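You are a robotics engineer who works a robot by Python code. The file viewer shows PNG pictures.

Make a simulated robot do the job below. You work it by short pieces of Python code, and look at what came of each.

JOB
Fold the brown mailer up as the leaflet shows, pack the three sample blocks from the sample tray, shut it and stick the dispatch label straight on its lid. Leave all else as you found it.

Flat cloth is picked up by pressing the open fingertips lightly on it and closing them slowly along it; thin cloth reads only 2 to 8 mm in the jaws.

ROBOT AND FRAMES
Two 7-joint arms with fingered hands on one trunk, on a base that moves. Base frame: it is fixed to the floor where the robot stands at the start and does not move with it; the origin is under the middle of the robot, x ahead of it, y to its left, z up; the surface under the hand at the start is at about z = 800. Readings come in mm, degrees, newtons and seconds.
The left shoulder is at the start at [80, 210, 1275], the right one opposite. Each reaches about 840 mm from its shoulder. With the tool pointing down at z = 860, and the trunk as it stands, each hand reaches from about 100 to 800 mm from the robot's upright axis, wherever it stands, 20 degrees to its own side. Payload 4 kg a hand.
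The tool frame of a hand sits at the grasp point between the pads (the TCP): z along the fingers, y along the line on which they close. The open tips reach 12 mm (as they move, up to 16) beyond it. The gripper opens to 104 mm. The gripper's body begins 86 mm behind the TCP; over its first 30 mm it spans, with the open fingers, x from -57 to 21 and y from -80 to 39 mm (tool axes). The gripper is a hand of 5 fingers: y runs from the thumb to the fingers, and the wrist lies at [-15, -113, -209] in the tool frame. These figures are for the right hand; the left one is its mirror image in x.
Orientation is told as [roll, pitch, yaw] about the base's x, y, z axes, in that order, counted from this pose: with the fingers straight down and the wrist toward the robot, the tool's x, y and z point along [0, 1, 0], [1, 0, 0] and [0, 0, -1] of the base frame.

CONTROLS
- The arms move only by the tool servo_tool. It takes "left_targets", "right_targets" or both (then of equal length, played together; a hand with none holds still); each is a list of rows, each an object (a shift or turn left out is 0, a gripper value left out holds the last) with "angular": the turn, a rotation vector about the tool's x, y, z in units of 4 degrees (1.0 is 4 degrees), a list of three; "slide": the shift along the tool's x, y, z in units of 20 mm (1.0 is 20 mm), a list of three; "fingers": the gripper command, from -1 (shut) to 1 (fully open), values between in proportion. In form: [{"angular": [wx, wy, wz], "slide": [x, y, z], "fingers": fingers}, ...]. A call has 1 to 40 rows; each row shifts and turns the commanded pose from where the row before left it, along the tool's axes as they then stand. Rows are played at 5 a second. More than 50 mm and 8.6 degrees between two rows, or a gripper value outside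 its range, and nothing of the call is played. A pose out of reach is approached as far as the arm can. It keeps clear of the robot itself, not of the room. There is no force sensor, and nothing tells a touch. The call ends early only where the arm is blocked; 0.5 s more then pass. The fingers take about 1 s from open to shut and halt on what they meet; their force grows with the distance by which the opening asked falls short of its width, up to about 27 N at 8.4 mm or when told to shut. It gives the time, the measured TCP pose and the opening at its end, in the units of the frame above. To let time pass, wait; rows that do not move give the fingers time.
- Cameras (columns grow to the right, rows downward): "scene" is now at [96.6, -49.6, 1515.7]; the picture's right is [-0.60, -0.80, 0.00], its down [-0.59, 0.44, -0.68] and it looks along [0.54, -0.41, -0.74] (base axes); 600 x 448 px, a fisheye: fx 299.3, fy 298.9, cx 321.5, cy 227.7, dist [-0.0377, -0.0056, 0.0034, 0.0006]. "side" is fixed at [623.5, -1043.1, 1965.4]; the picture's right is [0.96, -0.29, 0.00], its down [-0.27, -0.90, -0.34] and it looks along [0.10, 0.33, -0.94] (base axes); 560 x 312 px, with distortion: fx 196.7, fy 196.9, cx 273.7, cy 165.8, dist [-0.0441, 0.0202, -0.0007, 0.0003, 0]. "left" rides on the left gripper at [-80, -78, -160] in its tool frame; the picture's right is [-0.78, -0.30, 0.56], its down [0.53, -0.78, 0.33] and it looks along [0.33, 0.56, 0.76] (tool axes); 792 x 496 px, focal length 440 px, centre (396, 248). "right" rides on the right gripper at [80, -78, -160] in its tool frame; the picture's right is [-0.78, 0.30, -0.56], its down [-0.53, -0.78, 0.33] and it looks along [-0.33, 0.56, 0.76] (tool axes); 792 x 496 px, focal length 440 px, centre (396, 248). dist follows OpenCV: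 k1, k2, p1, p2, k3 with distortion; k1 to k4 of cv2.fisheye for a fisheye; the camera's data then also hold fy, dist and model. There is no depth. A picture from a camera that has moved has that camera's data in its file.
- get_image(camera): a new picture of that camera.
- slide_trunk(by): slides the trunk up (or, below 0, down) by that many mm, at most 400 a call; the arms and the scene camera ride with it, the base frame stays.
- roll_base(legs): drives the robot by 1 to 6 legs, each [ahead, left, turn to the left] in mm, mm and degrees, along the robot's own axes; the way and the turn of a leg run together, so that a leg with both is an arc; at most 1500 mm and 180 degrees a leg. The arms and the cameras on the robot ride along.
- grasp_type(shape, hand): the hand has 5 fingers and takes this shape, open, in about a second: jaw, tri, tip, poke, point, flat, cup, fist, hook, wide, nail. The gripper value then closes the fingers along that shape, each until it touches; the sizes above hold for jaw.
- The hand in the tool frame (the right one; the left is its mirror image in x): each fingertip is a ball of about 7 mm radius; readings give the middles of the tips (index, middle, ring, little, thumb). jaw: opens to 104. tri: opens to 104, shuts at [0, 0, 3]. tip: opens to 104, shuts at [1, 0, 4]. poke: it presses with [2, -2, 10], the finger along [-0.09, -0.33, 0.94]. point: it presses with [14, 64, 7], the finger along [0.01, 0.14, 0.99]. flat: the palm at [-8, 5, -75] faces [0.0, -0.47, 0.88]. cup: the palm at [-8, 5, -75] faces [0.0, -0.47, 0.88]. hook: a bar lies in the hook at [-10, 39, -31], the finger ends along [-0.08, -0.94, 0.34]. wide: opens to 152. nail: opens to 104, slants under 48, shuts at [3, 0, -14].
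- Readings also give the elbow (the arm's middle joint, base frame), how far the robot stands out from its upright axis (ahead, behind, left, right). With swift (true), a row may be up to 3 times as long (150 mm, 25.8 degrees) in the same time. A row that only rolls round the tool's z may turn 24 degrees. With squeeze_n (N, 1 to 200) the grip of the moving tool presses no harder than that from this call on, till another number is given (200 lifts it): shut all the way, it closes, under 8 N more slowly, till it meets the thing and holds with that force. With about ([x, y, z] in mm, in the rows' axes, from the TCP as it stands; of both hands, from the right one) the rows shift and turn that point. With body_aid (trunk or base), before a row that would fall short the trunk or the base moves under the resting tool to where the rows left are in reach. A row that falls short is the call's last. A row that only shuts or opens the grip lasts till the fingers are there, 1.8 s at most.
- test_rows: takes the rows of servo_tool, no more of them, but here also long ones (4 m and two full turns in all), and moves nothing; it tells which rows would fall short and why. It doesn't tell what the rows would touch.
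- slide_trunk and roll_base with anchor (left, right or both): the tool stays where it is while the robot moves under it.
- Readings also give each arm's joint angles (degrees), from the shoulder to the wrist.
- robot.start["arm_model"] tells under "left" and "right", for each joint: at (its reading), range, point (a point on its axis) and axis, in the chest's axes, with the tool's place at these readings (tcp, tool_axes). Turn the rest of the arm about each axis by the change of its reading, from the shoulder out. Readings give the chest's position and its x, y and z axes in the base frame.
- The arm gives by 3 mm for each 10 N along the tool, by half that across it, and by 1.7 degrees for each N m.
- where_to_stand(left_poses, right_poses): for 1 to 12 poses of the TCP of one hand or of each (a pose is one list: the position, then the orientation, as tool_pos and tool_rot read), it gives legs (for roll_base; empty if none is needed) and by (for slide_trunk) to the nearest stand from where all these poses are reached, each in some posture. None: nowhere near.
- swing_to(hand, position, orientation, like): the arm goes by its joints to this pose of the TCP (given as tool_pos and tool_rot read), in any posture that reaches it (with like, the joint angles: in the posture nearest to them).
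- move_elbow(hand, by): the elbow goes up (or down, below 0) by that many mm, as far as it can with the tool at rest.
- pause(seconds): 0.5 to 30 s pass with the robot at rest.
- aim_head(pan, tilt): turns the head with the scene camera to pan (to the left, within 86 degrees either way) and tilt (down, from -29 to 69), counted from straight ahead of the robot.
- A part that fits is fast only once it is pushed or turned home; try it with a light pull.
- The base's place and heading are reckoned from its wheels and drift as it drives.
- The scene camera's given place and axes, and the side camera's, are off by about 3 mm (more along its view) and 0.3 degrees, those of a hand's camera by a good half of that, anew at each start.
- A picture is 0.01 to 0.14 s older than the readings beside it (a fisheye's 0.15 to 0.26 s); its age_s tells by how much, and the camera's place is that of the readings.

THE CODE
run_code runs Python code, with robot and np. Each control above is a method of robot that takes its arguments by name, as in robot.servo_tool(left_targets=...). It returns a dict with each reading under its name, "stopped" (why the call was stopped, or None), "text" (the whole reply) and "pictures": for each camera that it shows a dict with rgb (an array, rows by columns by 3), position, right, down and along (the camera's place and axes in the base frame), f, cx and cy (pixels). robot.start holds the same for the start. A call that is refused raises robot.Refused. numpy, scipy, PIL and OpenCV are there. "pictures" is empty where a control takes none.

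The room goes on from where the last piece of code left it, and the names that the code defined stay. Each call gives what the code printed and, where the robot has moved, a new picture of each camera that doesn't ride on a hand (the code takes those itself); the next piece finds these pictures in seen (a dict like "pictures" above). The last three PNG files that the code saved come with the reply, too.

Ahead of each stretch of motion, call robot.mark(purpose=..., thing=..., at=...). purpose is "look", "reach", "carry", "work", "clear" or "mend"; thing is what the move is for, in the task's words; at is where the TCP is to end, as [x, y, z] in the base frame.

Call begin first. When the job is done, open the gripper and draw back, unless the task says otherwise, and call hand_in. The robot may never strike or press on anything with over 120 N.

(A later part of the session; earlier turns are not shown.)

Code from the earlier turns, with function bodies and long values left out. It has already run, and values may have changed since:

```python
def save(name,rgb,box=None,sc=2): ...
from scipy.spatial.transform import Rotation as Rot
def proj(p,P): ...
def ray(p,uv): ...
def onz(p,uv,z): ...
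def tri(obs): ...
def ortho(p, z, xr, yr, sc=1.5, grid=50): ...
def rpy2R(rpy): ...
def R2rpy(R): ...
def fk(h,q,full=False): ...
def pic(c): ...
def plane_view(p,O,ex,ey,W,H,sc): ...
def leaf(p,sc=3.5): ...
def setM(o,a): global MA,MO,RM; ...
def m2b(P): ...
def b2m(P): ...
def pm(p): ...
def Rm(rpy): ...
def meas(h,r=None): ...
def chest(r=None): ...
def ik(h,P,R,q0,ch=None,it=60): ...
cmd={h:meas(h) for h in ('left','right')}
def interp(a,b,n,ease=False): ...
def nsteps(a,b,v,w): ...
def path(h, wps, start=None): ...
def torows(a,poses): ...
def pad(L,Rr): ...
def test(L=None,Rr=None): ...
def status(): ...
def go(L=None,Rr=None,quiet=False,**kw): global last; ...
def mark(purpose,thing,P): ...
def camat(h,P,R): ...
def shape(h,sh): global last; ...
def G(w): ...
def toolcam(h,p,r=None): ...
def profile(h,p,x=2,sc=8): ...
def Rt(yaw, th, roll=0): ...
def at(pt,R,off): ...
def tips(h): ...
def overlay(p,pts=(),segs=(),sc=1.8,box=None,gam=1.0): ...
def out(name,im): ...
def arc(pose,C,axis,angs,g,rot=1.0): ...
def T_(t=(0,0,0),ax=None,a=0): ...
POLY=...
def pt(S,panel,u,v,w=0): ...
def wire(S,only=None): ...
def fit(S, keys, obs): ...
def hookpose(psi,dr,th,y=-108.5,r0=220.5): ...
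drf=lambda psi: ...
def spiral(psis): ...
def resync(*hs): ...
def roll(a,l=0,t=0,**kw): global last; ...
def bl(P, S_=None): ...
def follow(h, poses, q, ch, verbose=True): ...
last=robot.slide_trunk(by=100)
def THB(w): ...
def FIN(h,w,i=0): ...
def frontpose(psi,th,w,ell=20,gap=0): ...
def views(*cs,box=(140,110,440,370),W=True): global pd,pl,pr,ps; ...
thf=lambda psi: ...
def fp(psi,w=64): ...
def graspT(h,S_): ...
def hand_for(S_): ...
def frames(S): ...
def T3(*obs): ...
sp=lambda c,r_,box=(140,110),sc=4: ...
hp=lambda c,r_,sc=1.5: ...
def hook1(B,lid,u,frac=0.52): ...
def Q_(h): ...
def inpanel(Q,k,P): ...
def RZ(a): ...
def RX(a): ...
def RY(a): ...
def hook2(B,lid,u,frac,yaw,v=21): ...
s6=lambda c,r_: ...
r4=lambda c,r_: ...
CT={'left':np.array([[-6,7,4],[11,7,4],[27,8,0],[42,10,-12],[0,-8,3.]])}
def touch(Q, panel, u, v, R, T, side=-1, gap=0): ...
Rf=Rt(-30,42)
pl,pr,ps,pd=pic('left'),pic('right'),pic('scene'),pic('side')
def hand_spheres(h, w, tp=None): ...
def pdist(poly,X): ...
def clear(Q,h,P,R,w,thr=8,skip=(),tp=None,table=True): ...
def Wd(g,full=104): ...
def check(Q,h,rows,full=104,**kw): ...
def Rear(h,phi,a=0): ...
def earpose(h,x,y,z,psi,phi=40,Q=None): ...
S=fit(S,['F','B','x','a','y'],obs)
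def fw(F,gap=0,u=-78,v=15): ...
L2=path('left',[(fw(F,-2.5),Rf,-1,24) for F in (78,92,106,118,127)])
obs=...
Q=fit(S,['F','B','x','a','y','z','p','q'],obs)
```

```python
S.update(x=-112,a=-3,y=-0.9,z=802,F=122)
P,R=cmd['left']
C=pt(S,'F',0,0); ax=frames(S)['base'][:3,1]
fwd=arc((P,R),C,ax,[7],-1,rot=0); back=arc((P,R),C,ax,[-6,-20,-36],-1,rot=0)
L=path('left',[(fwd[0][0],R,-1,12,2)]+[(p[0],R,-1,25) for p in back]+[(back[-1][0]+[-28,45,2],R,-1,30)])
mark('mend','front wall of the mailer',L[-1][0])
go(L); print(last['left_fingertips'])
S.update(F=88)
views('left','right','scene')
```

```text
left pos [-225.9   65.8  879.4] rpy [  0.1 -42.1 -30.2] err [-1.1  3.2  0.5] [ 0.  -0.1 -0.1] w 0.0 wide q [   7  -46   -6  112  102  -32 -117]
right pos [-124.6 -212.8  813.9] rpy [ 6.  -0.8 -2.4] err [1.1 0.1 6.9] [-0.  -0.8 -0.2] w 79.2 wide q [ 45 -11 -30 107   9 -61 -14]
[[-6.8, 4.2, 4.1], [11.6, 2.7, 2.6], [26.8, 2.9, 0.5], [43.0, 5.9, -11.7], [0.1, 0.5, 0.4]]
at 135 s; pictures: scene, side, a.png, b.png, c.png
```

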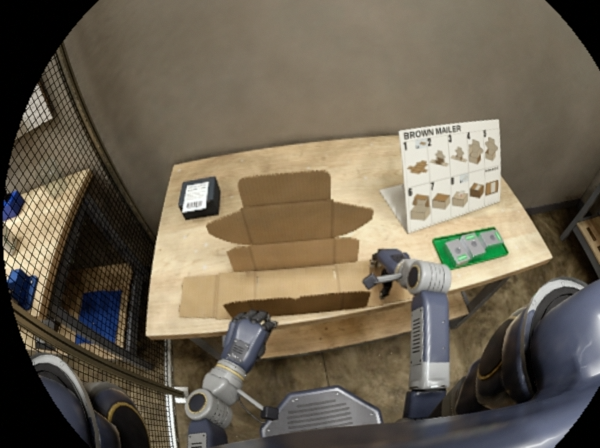

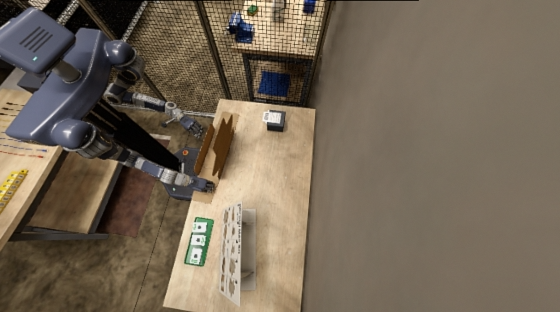

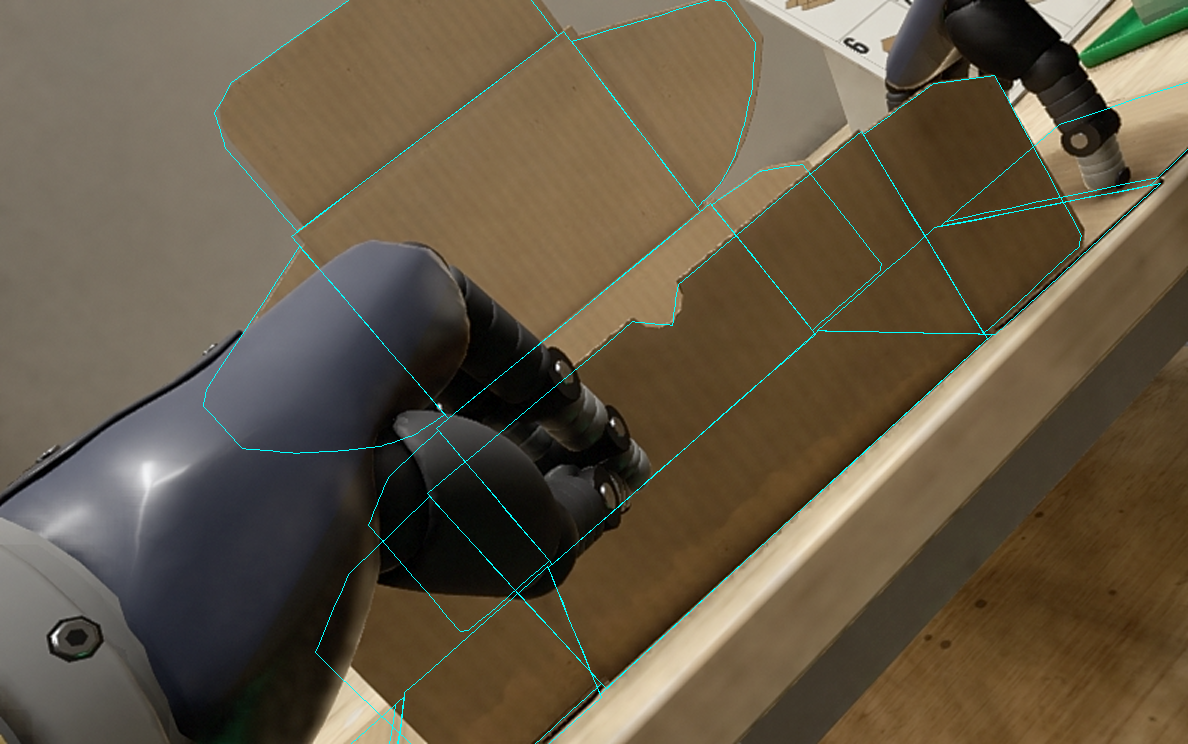

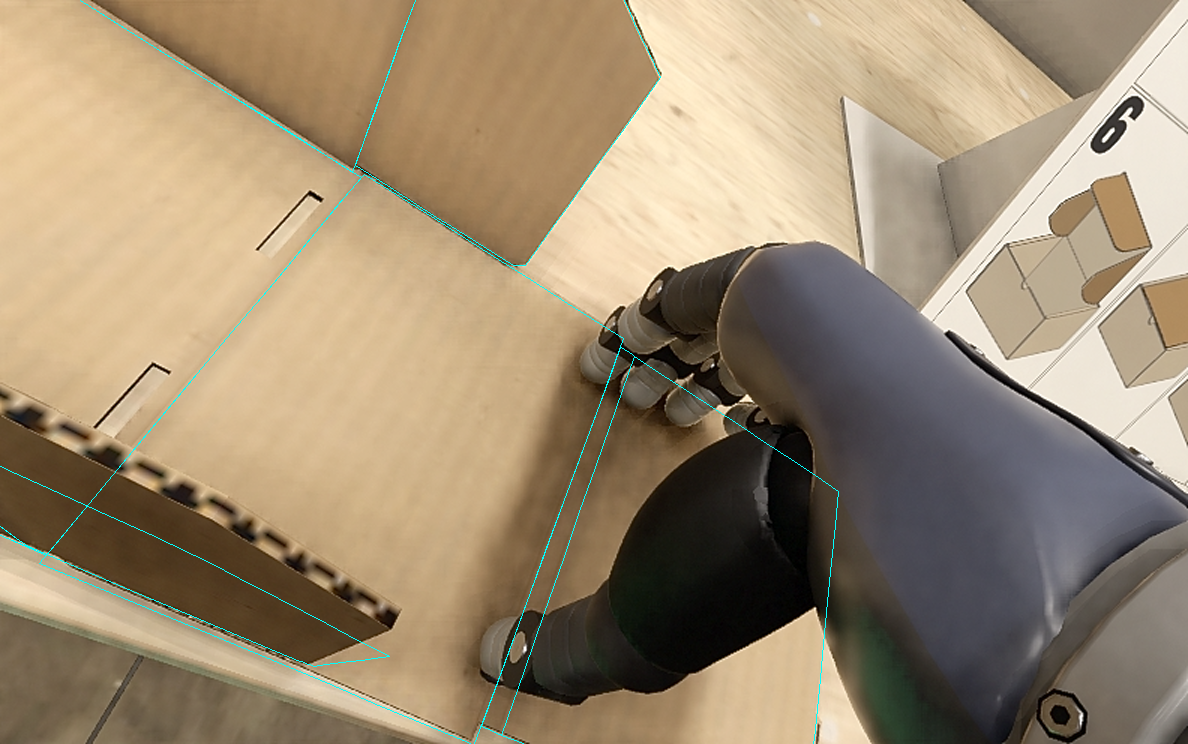

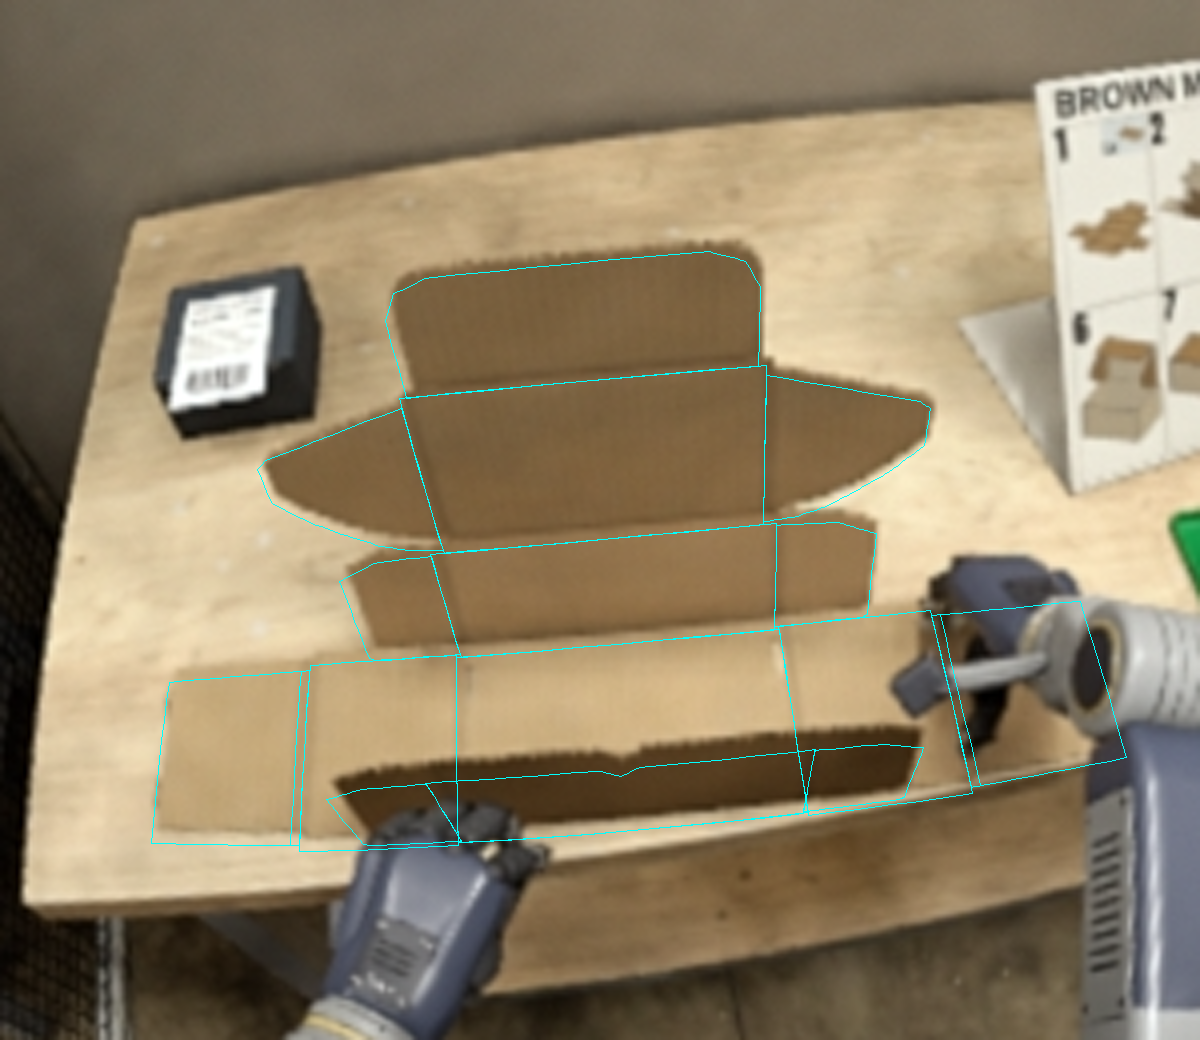

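```python
obs=[(pr,'eFR',(-85,-62.5),hp(397,619)),(pr,'eFR',(-6,-62.5),hp(314,663)),(pr,'eBR',(85,-62.5),hp(660,74)),(pr,'eBR',(6,-62.5),hp(526,263)),(pr,'sR',(-68.3,-104),hp(480,721)),
 (pl,'F',(-102.5,-11),hp(678,283)),(pl,'F',(-102.5,11),hp(632,320)),(pl,'eFR',(-85,-62.5),hp(997,74)),(pl,'eFR',(-98.5,-37),hp(932,84)),(pl,'eFR',(-6,-62.5),hp(1084,233)),(pl,'eBR',(85,-62.5),hp(806,160)),(pl,'lid',(130.5,96.7),hp(297,235)),
 (ps,'rL',(-61,101.5),sp(158,828+10)),(ps,'rL',(61,101.5),sp(176,670+10))]
S=fit(S,['F','B','x','a','y'],obs)
IW={'left':np.array([-6.2,81.8,-14.2]),'right':np.array([6.5,81.8,-14.2])}
P,R=cmd['left']
pL,RL=earpose('left',96,200,58,17); pR,RRt=earpose('right',96,200,58,17)
L=path('left',[((-245,165,900),Rt(-42,42,-10),-0.6,40),((-180,240,890),Rt(-62,38,-30),0.6,40),(pL+[0,12,10],RL,1,40),(pL,RL,1,20),(*earpose('left',94,147,56,17),1,22)])
P,R=cmd['right']
Rr=path('right',[(P,R,None,25,3),(P+[0,-3,30],R,None,20),(pR+[0,-15,15],RRt,1,30),(pR,RRt,1,20)])
Rr+=[Rr[-1]]*(len(L)-len(Rr)-3); Rr+=path('right',[(*earpose('right',94,147,56,17),1,22)],start=Rr[-1])
print(len(L),len(Rr))
check(S,'left',L,full=152); check(S,'right',Rr[4:],full=152)
test(L,Rr)
```

```text
{'F': 89.0, 'B': 82.3, 'x': -110.0, 'a': -2.9, 'y': -1.0} res [ 4.1  6.2  3.2 -4.8  0.9 -0.6  0.7 -1.4 -1.6  9.4 -2.5  0.6 -1.6  0.8
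 -6.6  2.7 -3.8  1.6 -5.3  1.7 -3.5  2.8 -4.2  0.5 -1.8  0.6 -1.8 -0.1]
19 19
left hand would fall short: row 16 (row 16: joint 1 at its end (1 is at the shoulder); short by 16.0 mm and 0.0 degrees; another posture of the arm reaches the last pose; with body_aid the robot looks for a place from which the rows are in reach)
left fingertips at the last pose, as now bent (base frame): [[499.0, -308.0, 847.0], [506.0, -298.0, 835.0], [516.0, -290.0, 824.0], [531.0, -278.0, 820.0], [502.0, -301.0, 844.0]]
right fingertips at the last pose, as now bent (base frame): [[398.0, -596.0, 846.0], [395.0, -607.0, 833.0], [395.0, -621.0, 822.0], [390.0, -640.0, 820.0], [306.0, -582.0, 842.0]]
at 135 s; pictures: scene, side
```

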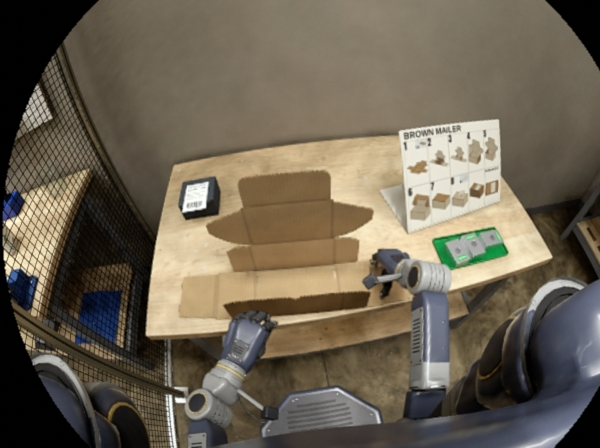

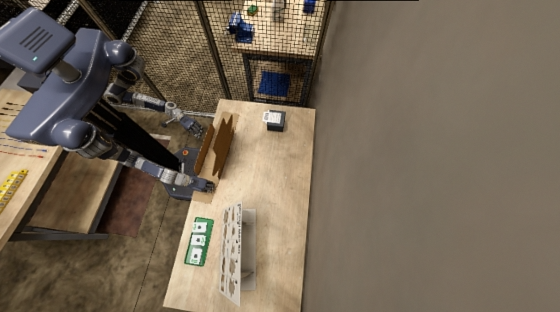

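```python
def tt(L=None,Rr=None):
    d,n=pad(L,Rr); st=int(np.ceil(n/40))
    kw={h+'_targets':torows(cmd[h],(v[::-1][::st])[::-1]) for h,v in d.items()}
    return robot.test_rows(**kw)['text'].split('\n')[0]
for phi in (30,40):
  for psi in (10,14,17):
    for mid in [((-180,240,890),Rt(-62,38,-30)),((-170,235,885),Rear('left',phi+10,22)),((-170,235,880),Rear('left',phi,25))]:
        pL,RL=earpose('left',94,198,58,psi,phi)
        L=path('left',[((-245,165,900),Rt(-42,42,-10),-0.6,40),(*mid,0.6,40),(pL,RL,1,40),(*earpose('left',92,148,56,psi,phi),1,22),(*earpose('left',30,148,56,psi,phi),1,30)])
        print(phi,psi,np.round(R2rpy(mid[1])),len(L),tt(L)[:130])
```

```text
30 10 [-30. -38. -62.] 22 every row is in reach
30 10 [-50.  -0.  22.] 24 every row is in reach
30 10 [-60.   0.  25.] 24 every row is in reach
30 14 [-30. -38. -62.] 22 left hand would fall short: row 16 (row 16: joint 1 at its end (1 is at the shoulder); short by 12.0 mm and 6.0 degrees; another p
30 14 [-50.  -0.  22.] 25 every row is in reach
30 14 [-60.   0.  25.] 25 left hand would fall short: row 19 (row 19: joint 1 at its end (1 is at the shoulder); short by 3.0 mm and 1.0 degrees; another po
30 17 [-30. -38. -62.] 22 left hand would fall short: row 14, 15, 16 (row 14: joint 1 at its end (1 is at the shoulder); short by 12.0 mm and 6.0 degrees; a
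30 17 [-50.  -0.  22.] 25 every row is in reach
30 17 [-60.   0.  25.] 25 left hand would fall short: row 19 (row 19: joint 1 at its end (1 is at the shoulder); short by 6.0 mm and 3.0 degrees; another po
40 10 [-30. -38. -62.] 22 every row is in reach
40 10 [-40.   0.  22.] 23 every row is in reach
40 10 [-50.   0.  25.] 24 every row is in reach
40 14 [-30. -38. -62.] 22 every row is in reach
40 14 [-40.   0.  22.] 24 every row is in reach
40 14 [-50.   0.  25.] 25 every row is in reach
40 17 [-30. -38. -62.] 21 left hand would fall short: row 15 (row 15: joint 1 at its end (1 is at the shoulder); short by 5.0 mm and 2.0 degrees; another po
40 17 [-40.   0.  22.] 24 every row is in reach
40 17 [-50.   0.  25.] 25 every row is in reach
at 135 s; pictures: scene, side
```

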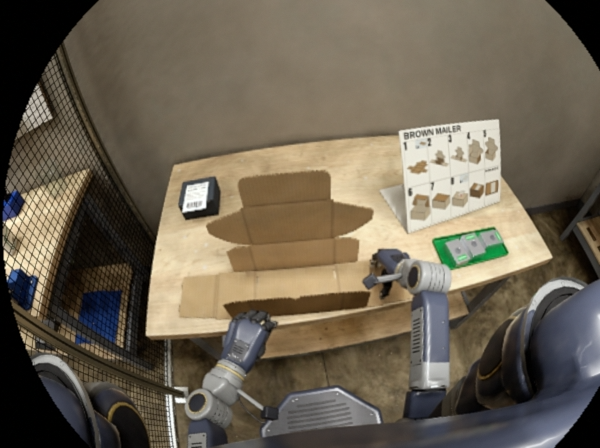

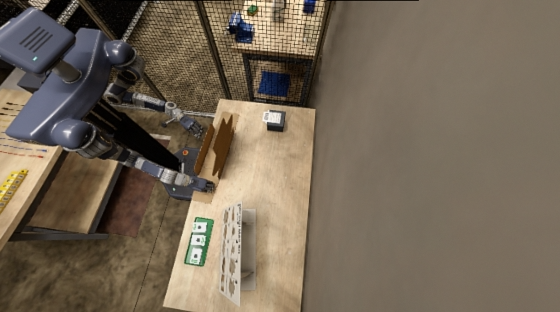

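```python
from scipy.spatial.transform import Slerp
def slerp(A,B,t): return Slerp([0,1],Rot.from_matrix([A,B]))(t).as_matrix()
psi=15
pL,RL=earpose('left',95,198,58,psi); pR,RRt=earpose('right',95,198,58,psi)
Rmid=Rear('left',52,20)
L=path('left',[((-243,165,900),slerp(Rf,Rmid,0.45),-0.5,40),((-170,238,888),Rmid,0.8,40),(pL,RL,1,35),(*earpose('left',93,147,56,psi),1,20)])
P,R=cmd['right']
Rr=path('right',[(P,R,None,25,4),(P+[0,-3,30],R,None,20),(pR+[0,-15,15],RRt,1,30,8),(pR,RRt,1,20)])
Rr+=[Rr[-1]]*(len(L)-len(Rr)-3); Rr+=path('right',[(*earpose('right',93,147,56,psi),1,20)],start=Rr[-1])
print(len(L),len(Rr))
check(S,'left',L,full=152); check(S,'right',Rr[5:],full=152)
r_=tt(L,Rr); print(r_)
if r_.startswith('every'):
    mark('reach','corner flaps of the mailer',L[-1][0])
    go(L,Rr); print(last['left_fingertips'],last['right_fingertips'])
    views('left','right','scene')
```

```text
17 19
l 16 [-90 160 844] 152 {'eBL': ('index', 7)}
r 13 [-106 -163  844] 152 {'eBR': ('index', 7)}
every row is in reach
left pos [-91.4 162.1 845.1] rpy [-50.   -0.  -18.1] err [-1.8  2.4  1. ] [-0.  -0.  -0.2] w 152.0 wide q [-11  18  49  74  45 -96 -34]
right pos [-105.6 -161.4  844.6] rpy [50.2  0.  12. ] err [0.5 1.7 0.7] [ 0.2  0.  -0.1] w 151.6 wide q [ 46   7 -21  82  62 -82 -24]
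[[-5.4, 82.4, -15.6], [11.2, 82.9, -12.8], [26.7, 83.1, -16.8], [45.1, 76.4, -36.4], [0.1, -82.6, -15.8]] [[6.4, 82.7, -14.1], [-10.9, 83.0, -13.4], [-28.3, 83.5, -16.8], [-45.2, 77.7, -37.6], [0.0, -83.0, -15.0]]
at 139 s; pictures: scene, side, a.png, b.png, c.png
```

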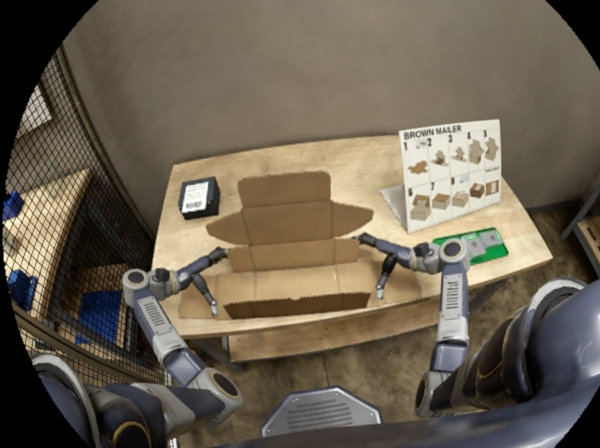

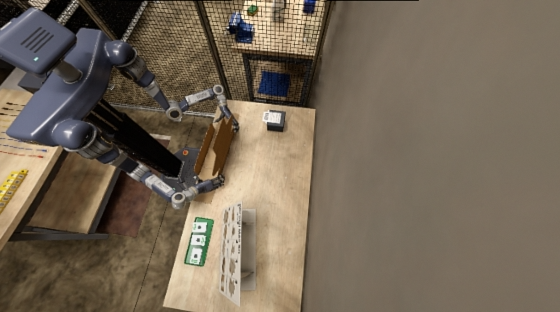

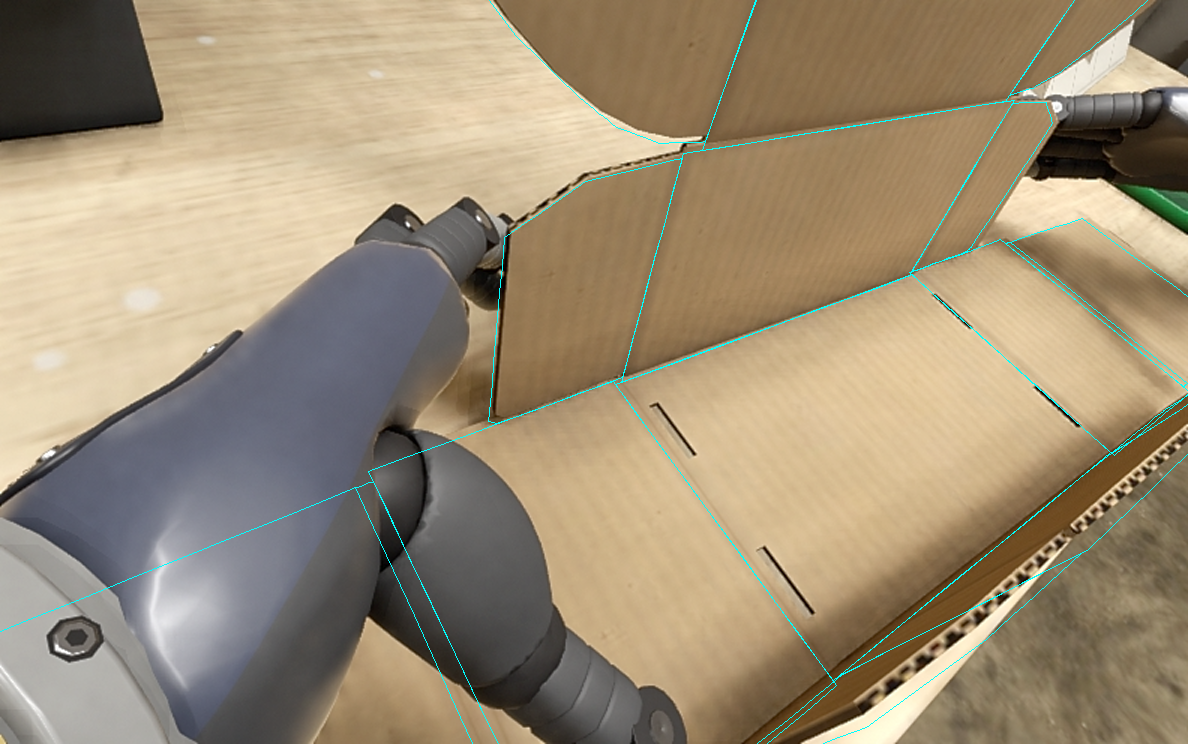

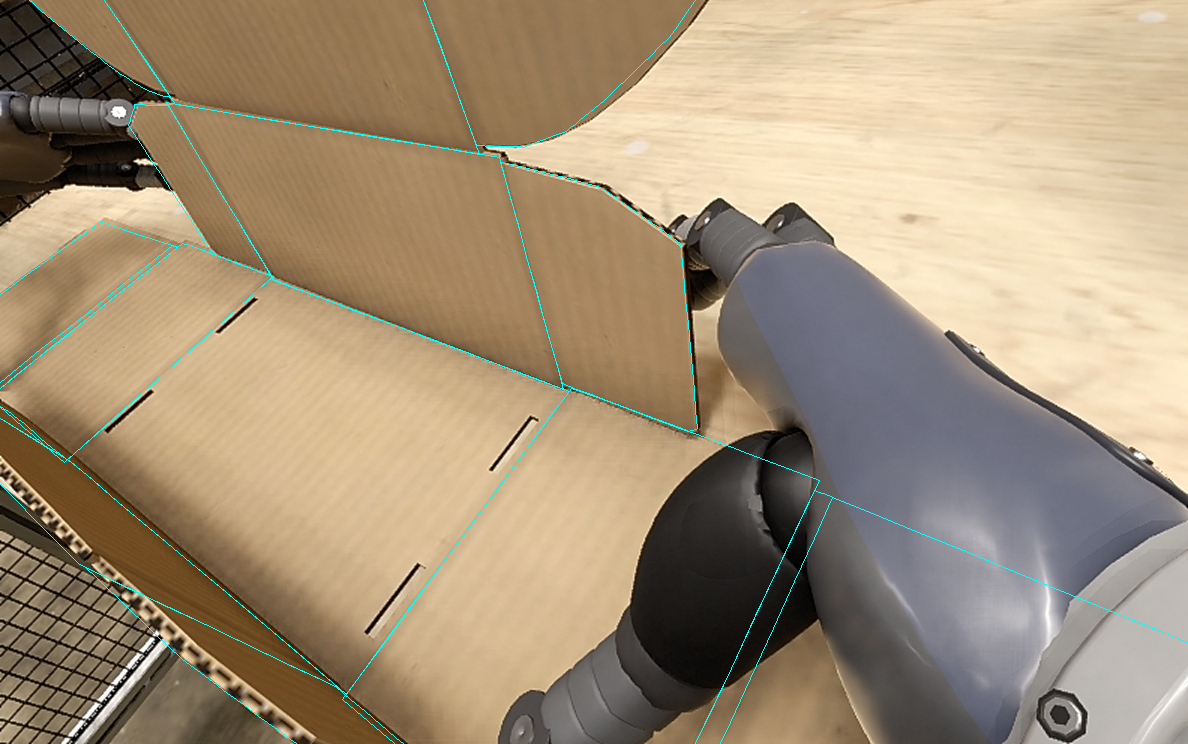

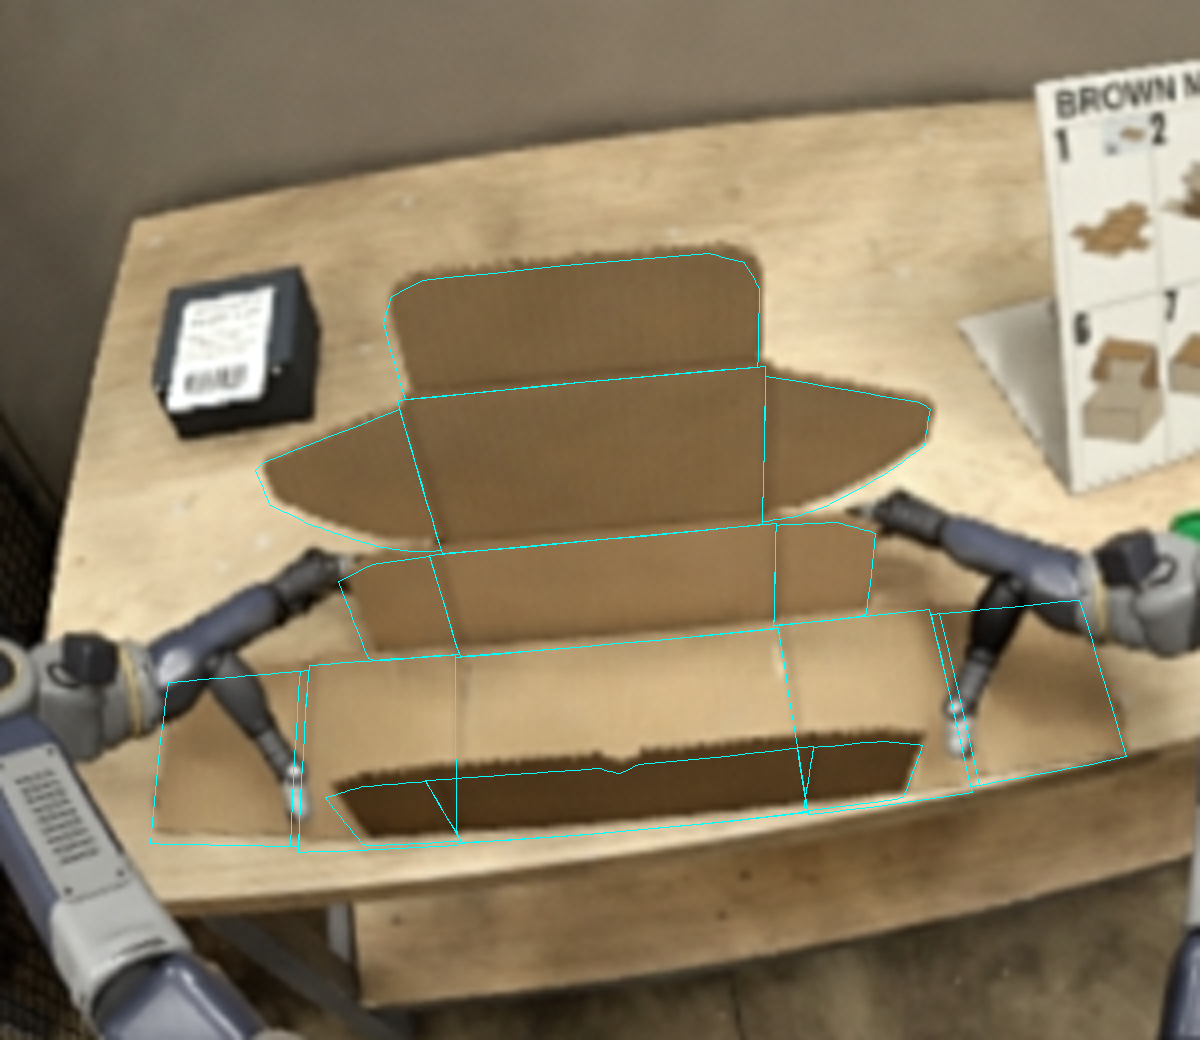

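```python
ST=dict(S); ST.update(x=-147,a=0.9,y=-2,B=90,eBL=7,eBR=7)
Sm=dict(S); Sm.update(x=-135,a=-0.5)
def both(f): return f('left'),f('right')
L,Rr=both(lambda h:path(h,[(*earpose(h,74,147,56,15,Q=Sm),1,13,4),(*earpose(h,72,147,56,10,Q=ST),1,10,2),(*earpose(h,72,148,56,0,Q=ST),1,12,2)]))
check(ST,'left',L[-3:],full=152); print(tt(L,Rr))
mark('work','corner flaps of the mailer',L[-1][0])
go(L,Rr); print(last['left_fingertips'],last['right_fingertips'])
S=ST
views('left','right','scene')
```

```text
l 0 [-159  152  844] 152 {'eBL': ('index', 3)}
l 1 [-159  146  844] 152 {'eBL': ('index', 1)}
l 2 [-159  139  844] 152 {'eBL': ('index', -1), 'eFL': ('thumb', 8)}
every row is in reach
left pos [-161.2  141.9  844.9] rpy [-49.9   0.3   0.6] err [-2.2  3.   0.8] [ 0.1  0.3 -0.3] w 152.0 wide q [-21 -17  36  99  67 -62 -14]
right pos [-154.3 -143.4  843.8] rpy [50.2  0.1  1. ] err [ 0.3  0.  -0.1] [0.2 0.1 0.1] w 151.9 wide q [ 50 -11 -18  97  56 -78 -24]
[[-6.6, 81.6, -14.6], [11.2, 82.9, -12.8], [26.7, 83.1, -16.8], [45.1, 76.4, -36.4], [0.0, -83.9, -15.7]] [[6.0, 82.2, -15.0], [-10.9, 83.0, -13.4], [-28.3, 83.5, -16.8], [-45.2, 77.7, -37.6], [-1.6, -84.2, -15.7]]
at 142 s; pictures: scene, side, a.png, b.png, c.png
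```

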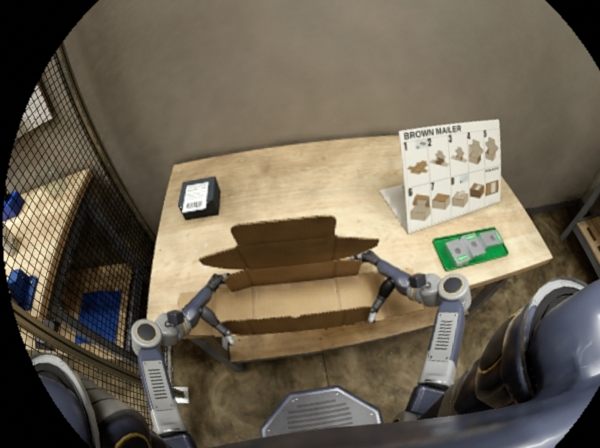

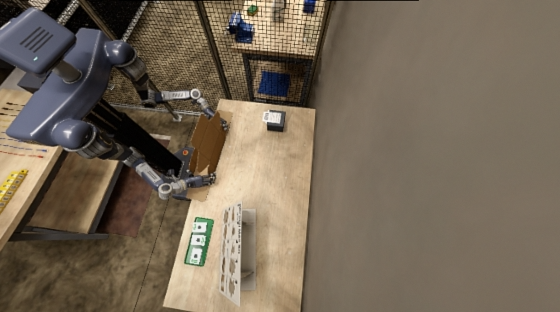

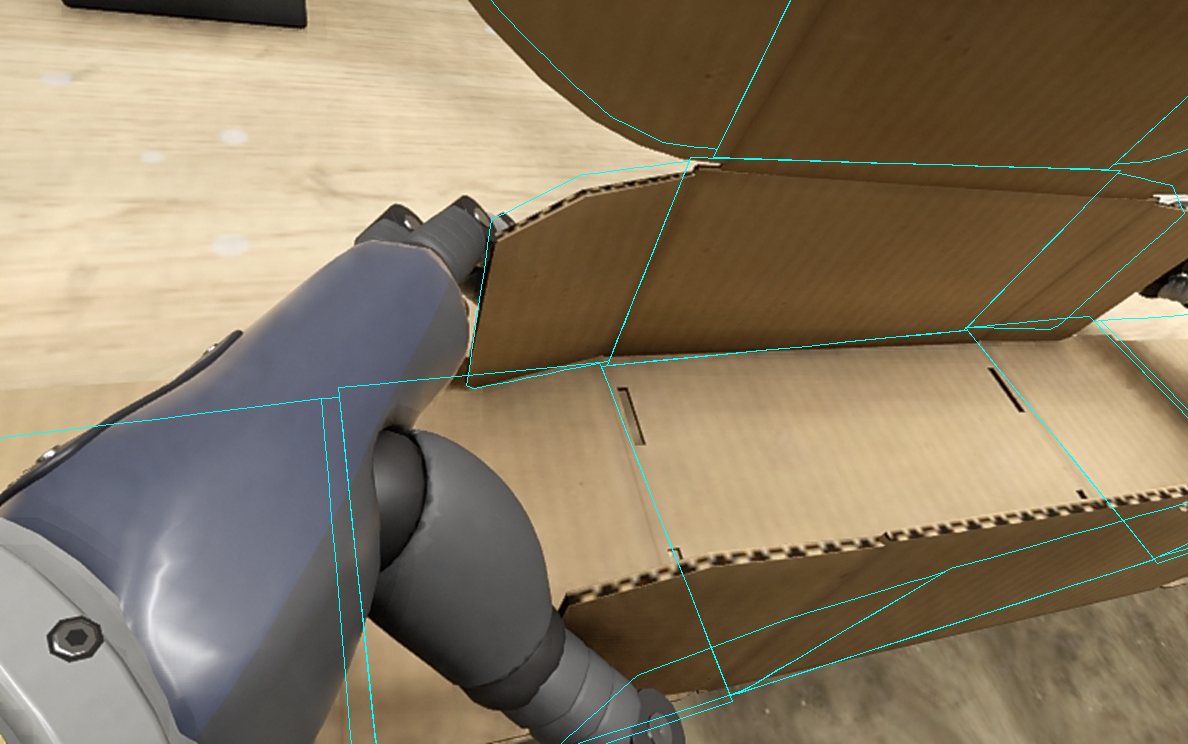

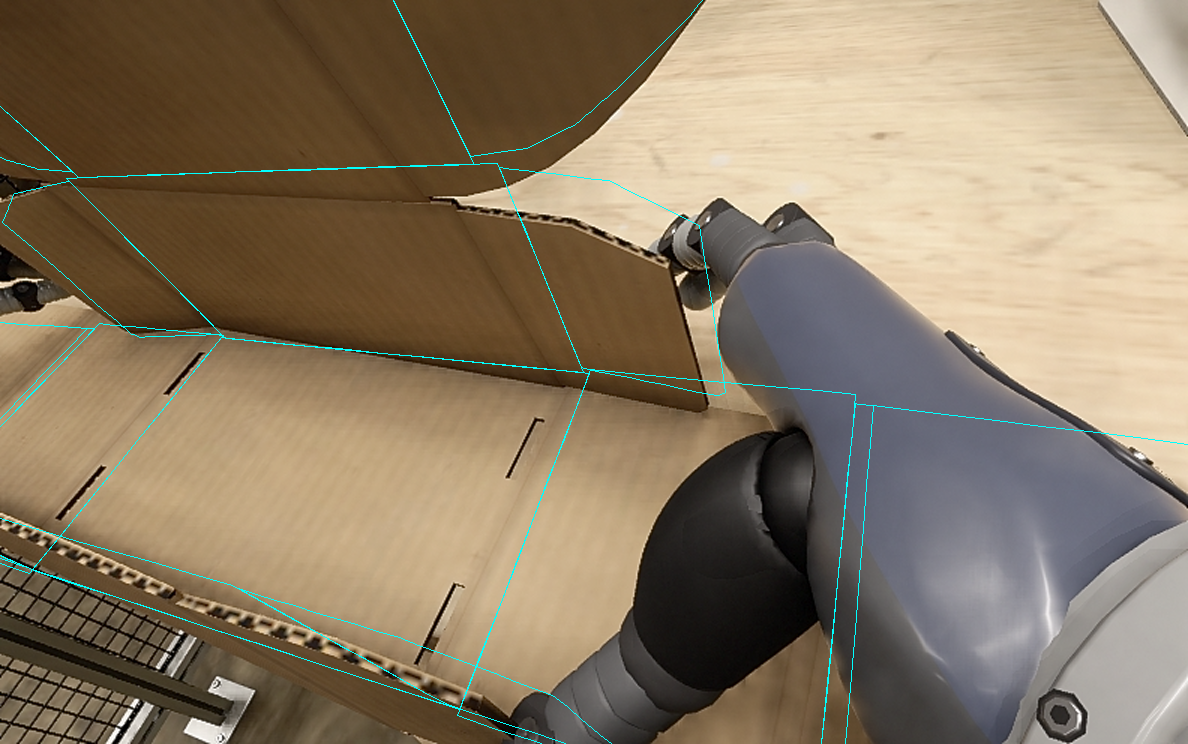

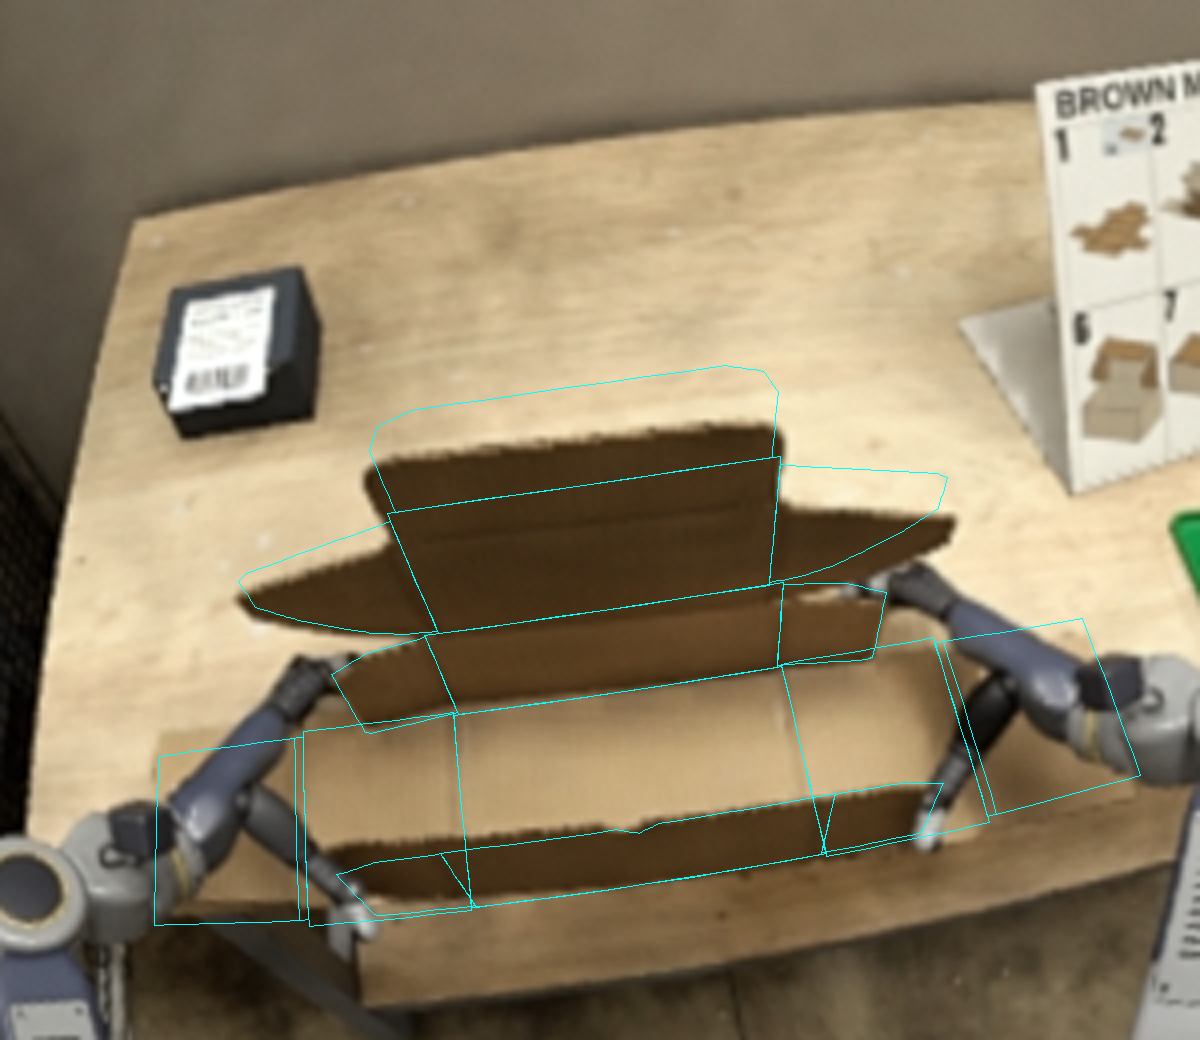

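```python
POLY['slots']=None; POLY.pop('slots')
obs=[(pr,'eBR',(85,-62.5),hp(667,261)),(pr,'eBR',(98.5,-37),hp(575,220)),(pr,'eBR',(6,-62.5),hp(708,405)),(pr,'dR',(3,0),hp(431,198)),(pr,'F',(-102.5,-11),hp(176,596)),(pr,'eFR',(-98.5,-37),hp(478,703)),
 (pr,'base',(48,-102.2),hp(538,419)),(pr,'base',(22,-102.2),hp(513,478)),(pr,'base',(-22,-102.2),hp(459,585)),(pr,'base',(48,102.2),hp(202,353)),(pr,'base',(-48,102.2),hp(60,519)),
 (pl,'eBL',(85,62.5),hp(493,238)),(pl,'eBL',(98.5,37),hp(585,191)),(pl,'dL',(3,0),hp(720,166)),(pl,'F',(-102.5,11),hp(886,538)),(pl,'eFL',(-85,62.5),hp(566,597)),
 (pl,'base',(48,102.2),hp(624,388)),(pl,'base',(22,102.2),hp(640,445)),(pl,'base',(48,-102.2),hp(991,367)),(pl,'base',(22,-102.2),hp(1023,411))]
Q=fit(S,['F','B','x','a','y','eBL','eBR','eFL','eFR'],obs)
for h,s_ in (('left','L'),('right','R')):
    print(h,inpanel(Q,'eB'+s_,tips(h)[:4]).round(),inpanel(Q,'eF'+s_,tips(h)[4]).round())
Q['lid']=10
out('a.png',overlay(pl,segs=wire(Q),sc=1.5,gam=0.8)); out('b.png',overlay(pr,segs=wire(Q),sc=1.5,gam=0.8)); out('c.png',overlay(ps,segs=wire(Q),sc=4,box=(140,110,440,370)))
```

```text
{'F': 127.8, 'B': 87.8, 'x': -168.5, 'a': -4.3, 'y': 5.9, 'eBL': 11.8, 'eBR': -15.1, 'eFL': -29.1, 'eFR': -19.1} res [ 1.020e+01 -7.500e+00  5.100e+00 -4.000e-01  1.600e+00  9.900e+00
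 -3.100e+00  8.800e+00 -3.740e+01 -1.222e+02 -3.830e+01 -9.710e+01
 -7.900e+00  3.420e+01 -1.190e+01  3.520e+01 -1.660e+01  4.350e+01
 -9.700e+00  1.980e+01 -1.690e+01  2.240e+01 -3.000e-01  1.000e-01
 -5.000e-01  5.000e-01  3.200e+00  7.000e-01  9.120e+01 -8.990e+01
  1.300e+01 -2.460e+01  3.700e+00  2.470e+01  4.300e+00  2.500e+01
  1.450e+01  2.550e+01  1.440e+01  2.600e+01]
left [[ 57.  42. -18.]
 [ 43.  52. -21.]
 [ 33.  65. -23.]
 [ 31.  92. -20.]] [[-29.  55. -25.]]
right [[  57.  -52.  -27.]
 [  43.  -61.  -26.]
 [  32.  -75.  -25.]
 [  33. -101.  -15.]] [[-46. -68.  -2.]]
at 142 s; pictures: a.png, b.png, c.png
```

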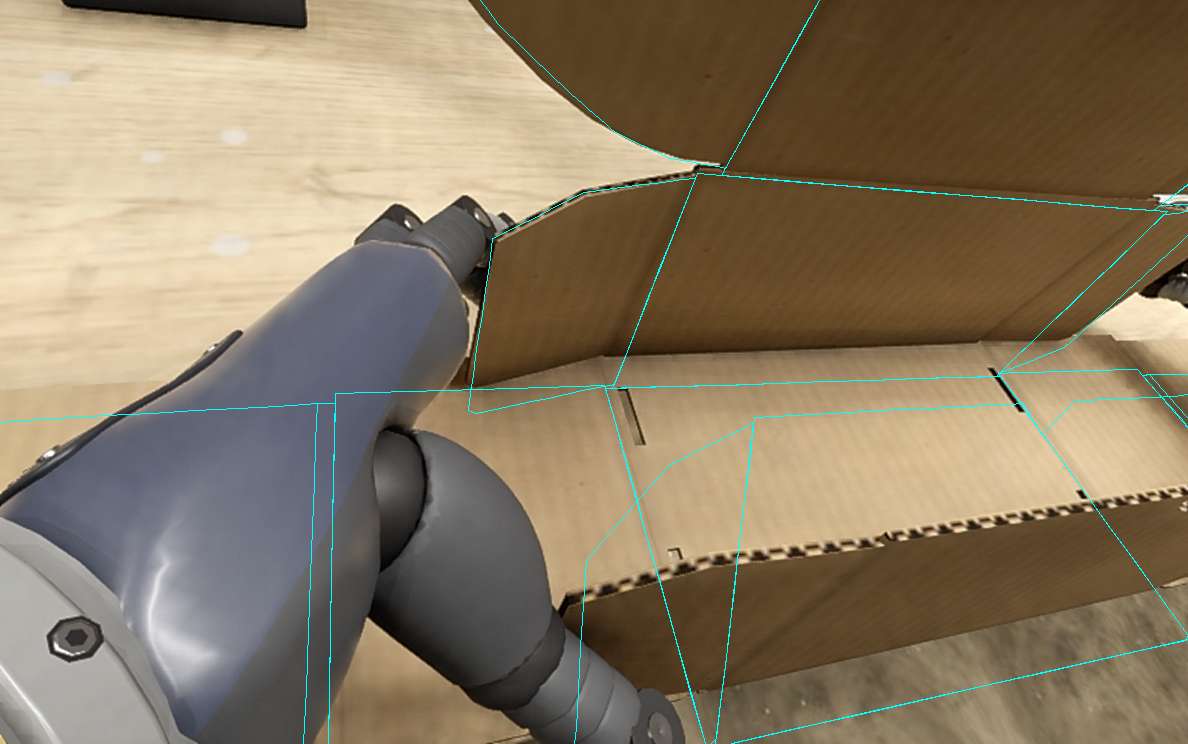

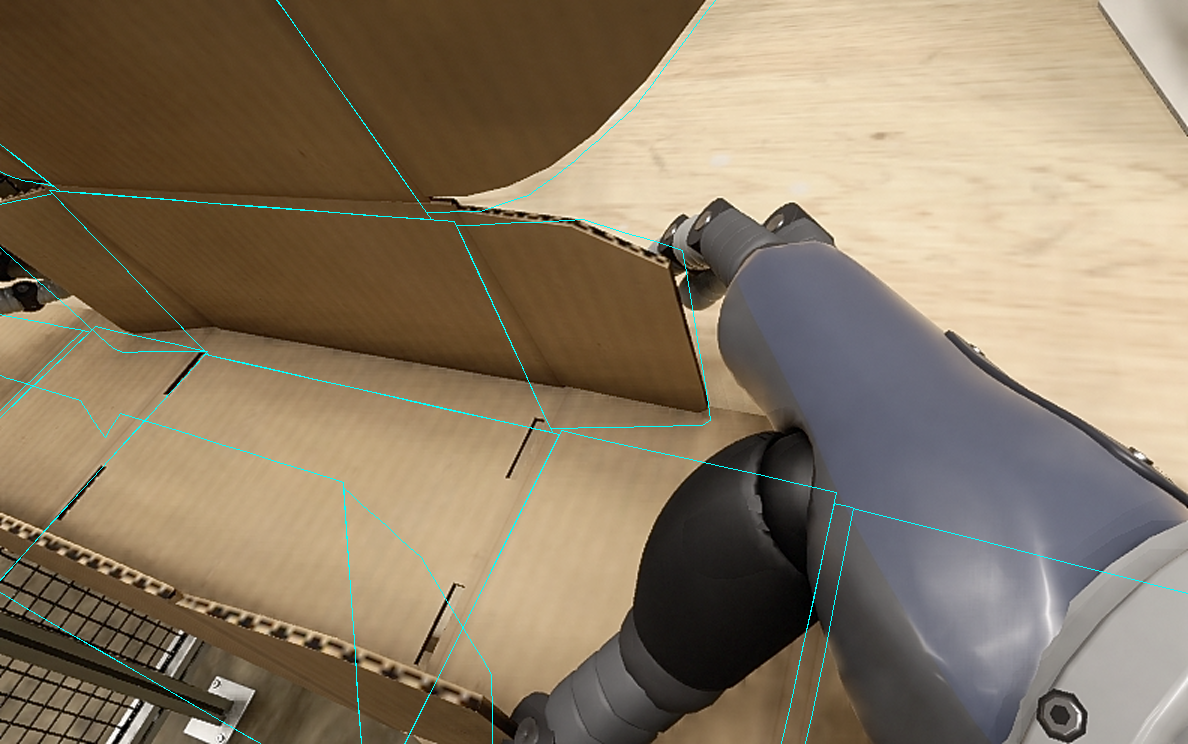

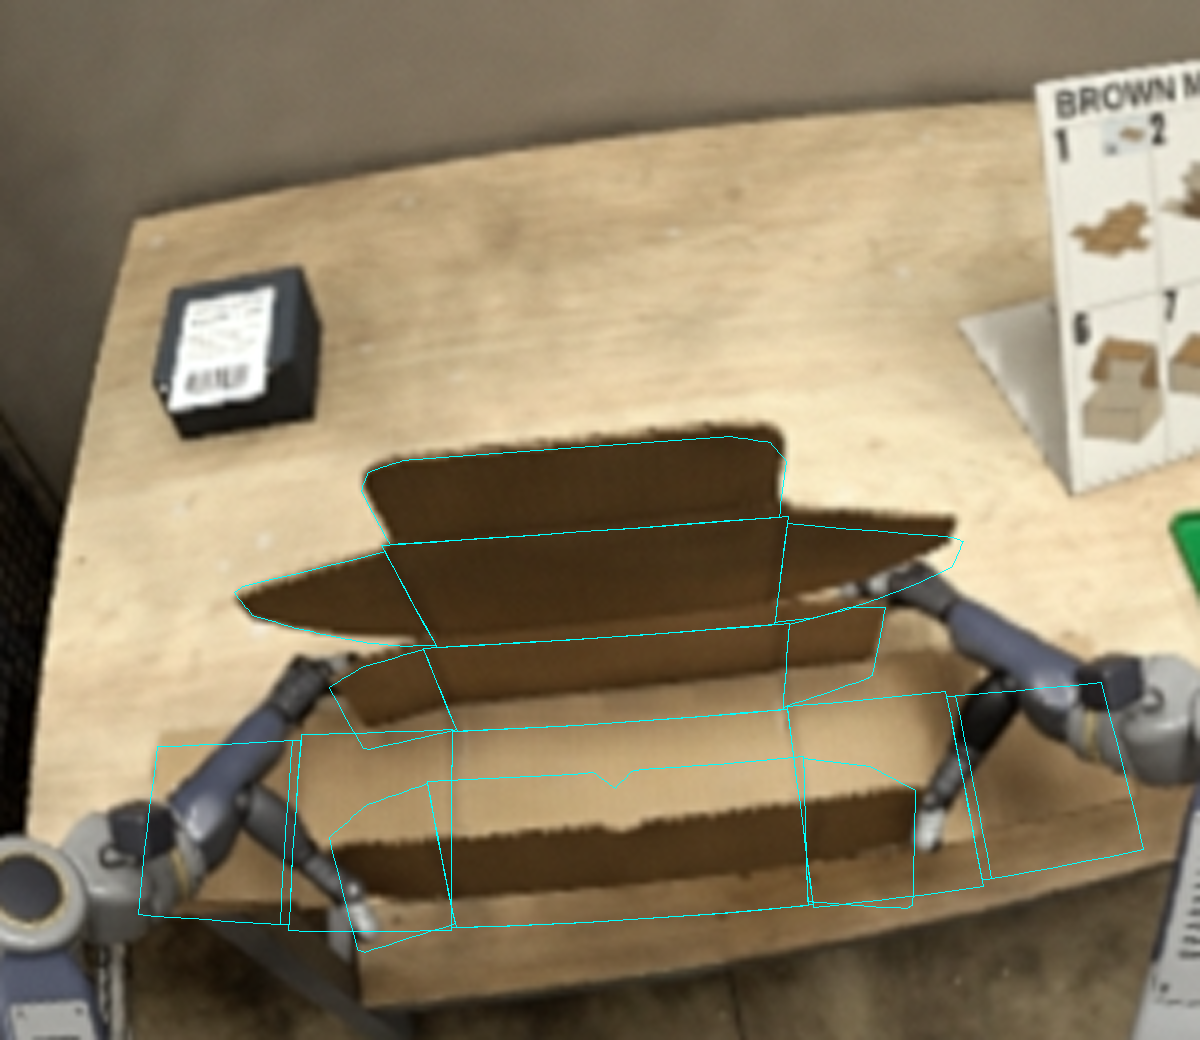

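```python
ob=[o for o in obs if o[1] not in('F','eFL','eFR')]
Q=fit(S,['B','x','a','y','eBL','eBR'],ob); Q['lid']=10
for F in (86,90,94):
    Q['F']=F
    print(F,[(k,uv,(proj(pm(p),pt(Q,k,*uv))*1.5).round().tolist()) for p,k,uv in [(pl,'F',(-102.5,11)),(pl,'F',(-102.5,-11)),(pl,'F',(-102.5,105)),(pl,'eFL',(-98.5,37)),(pl,'eFL',(-85,62.5)),(pr,'F',(-102.5,-11)),(pr,'F',(-102.5,-105)),(pr,'eFR',(-98.5,-37))]])
Q['F']=90
out('a.png',overlay(pl,segs=wire(Q),sc=1.5,gam=0.8)); out('b.png',overlay(pr,segs=wire(Q),sc=1.5,gam=0.8)); out('c.png',overlay(ps,segs=wire(Q),sc=4,box=(140,110,440,370)))
```

```text
{'B': 95.7, 'x': -149.8, 'a': -2.9, 'y': 5.3, 'eBL': 13.9, 'eBR': 0.3} res [ 5.7  1.2  1.9  1.6  3.7  1.7  1.  -0.2  4.4  3.9  3.   1.6  3.4  3.1
  3.1  3.4  3.   0.6 -4.4  2.6 -5.3  2.4 -2.8 -1.5 -5.7  2.9 -5.1  0.6
 -3.3  3.4 -4.4  1.7]
86 [('F', (-102.5, 11), [1219.0, 527.0]), ('F', (-102.5, -11), [1275.0, 517.0]), ('F', (-102.5, 105), [905.0, 587.0]), ('eFL', (-98.5, 37), [725.0, 625.0]), ('eFL', (-85, 62.5), [569.0, 669.0]), ('F', (-102.5, -11), [-101.0, 529.0]), ('F', (-102.5, -105), [137.0, 648.0]), ('eFR', (-98.5, -37), [292.0, 722.0])]
90 [('F', (-102.5, 11), [1197.0, 500.0]), ('F', (-102.5, -11), [1253.0, 491.0]), ('F', (-102.5, 105), [888.0, 550.0]), ('eFL', (-98.5, 37), [712.0, 586.0]), ('eFL', (-85, 62.5), [562.0, 635.0]), ('F', (-102.5, -11), [-76.0, 503.0]), ('F', (-102.5, -105), [162.0, 611.0]), ('eFR', (-98.5, -37), [314.0, 680.0])]
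94 [('F', (-102.5, 11), [1174.0, 474.0]), ('F', (-102.5, -11), [1229.0, 467.0]), ('F', (-102.5, 105), [869.0, 518.0]), ('eFL', (-98.5, 37), [699.0, 551.0]), ('eFL', (-85, 62.5), [555.0, 603.0]), ('F', (-102.5, -11), [-51.0, 479.0]), ('F', (-102.5, -105), [189.0, 577.0]), ('eFR', (-98.5, -37), [337.0, 642.0])]
at 142 s; pictures: a.png, b.png, c.png
```

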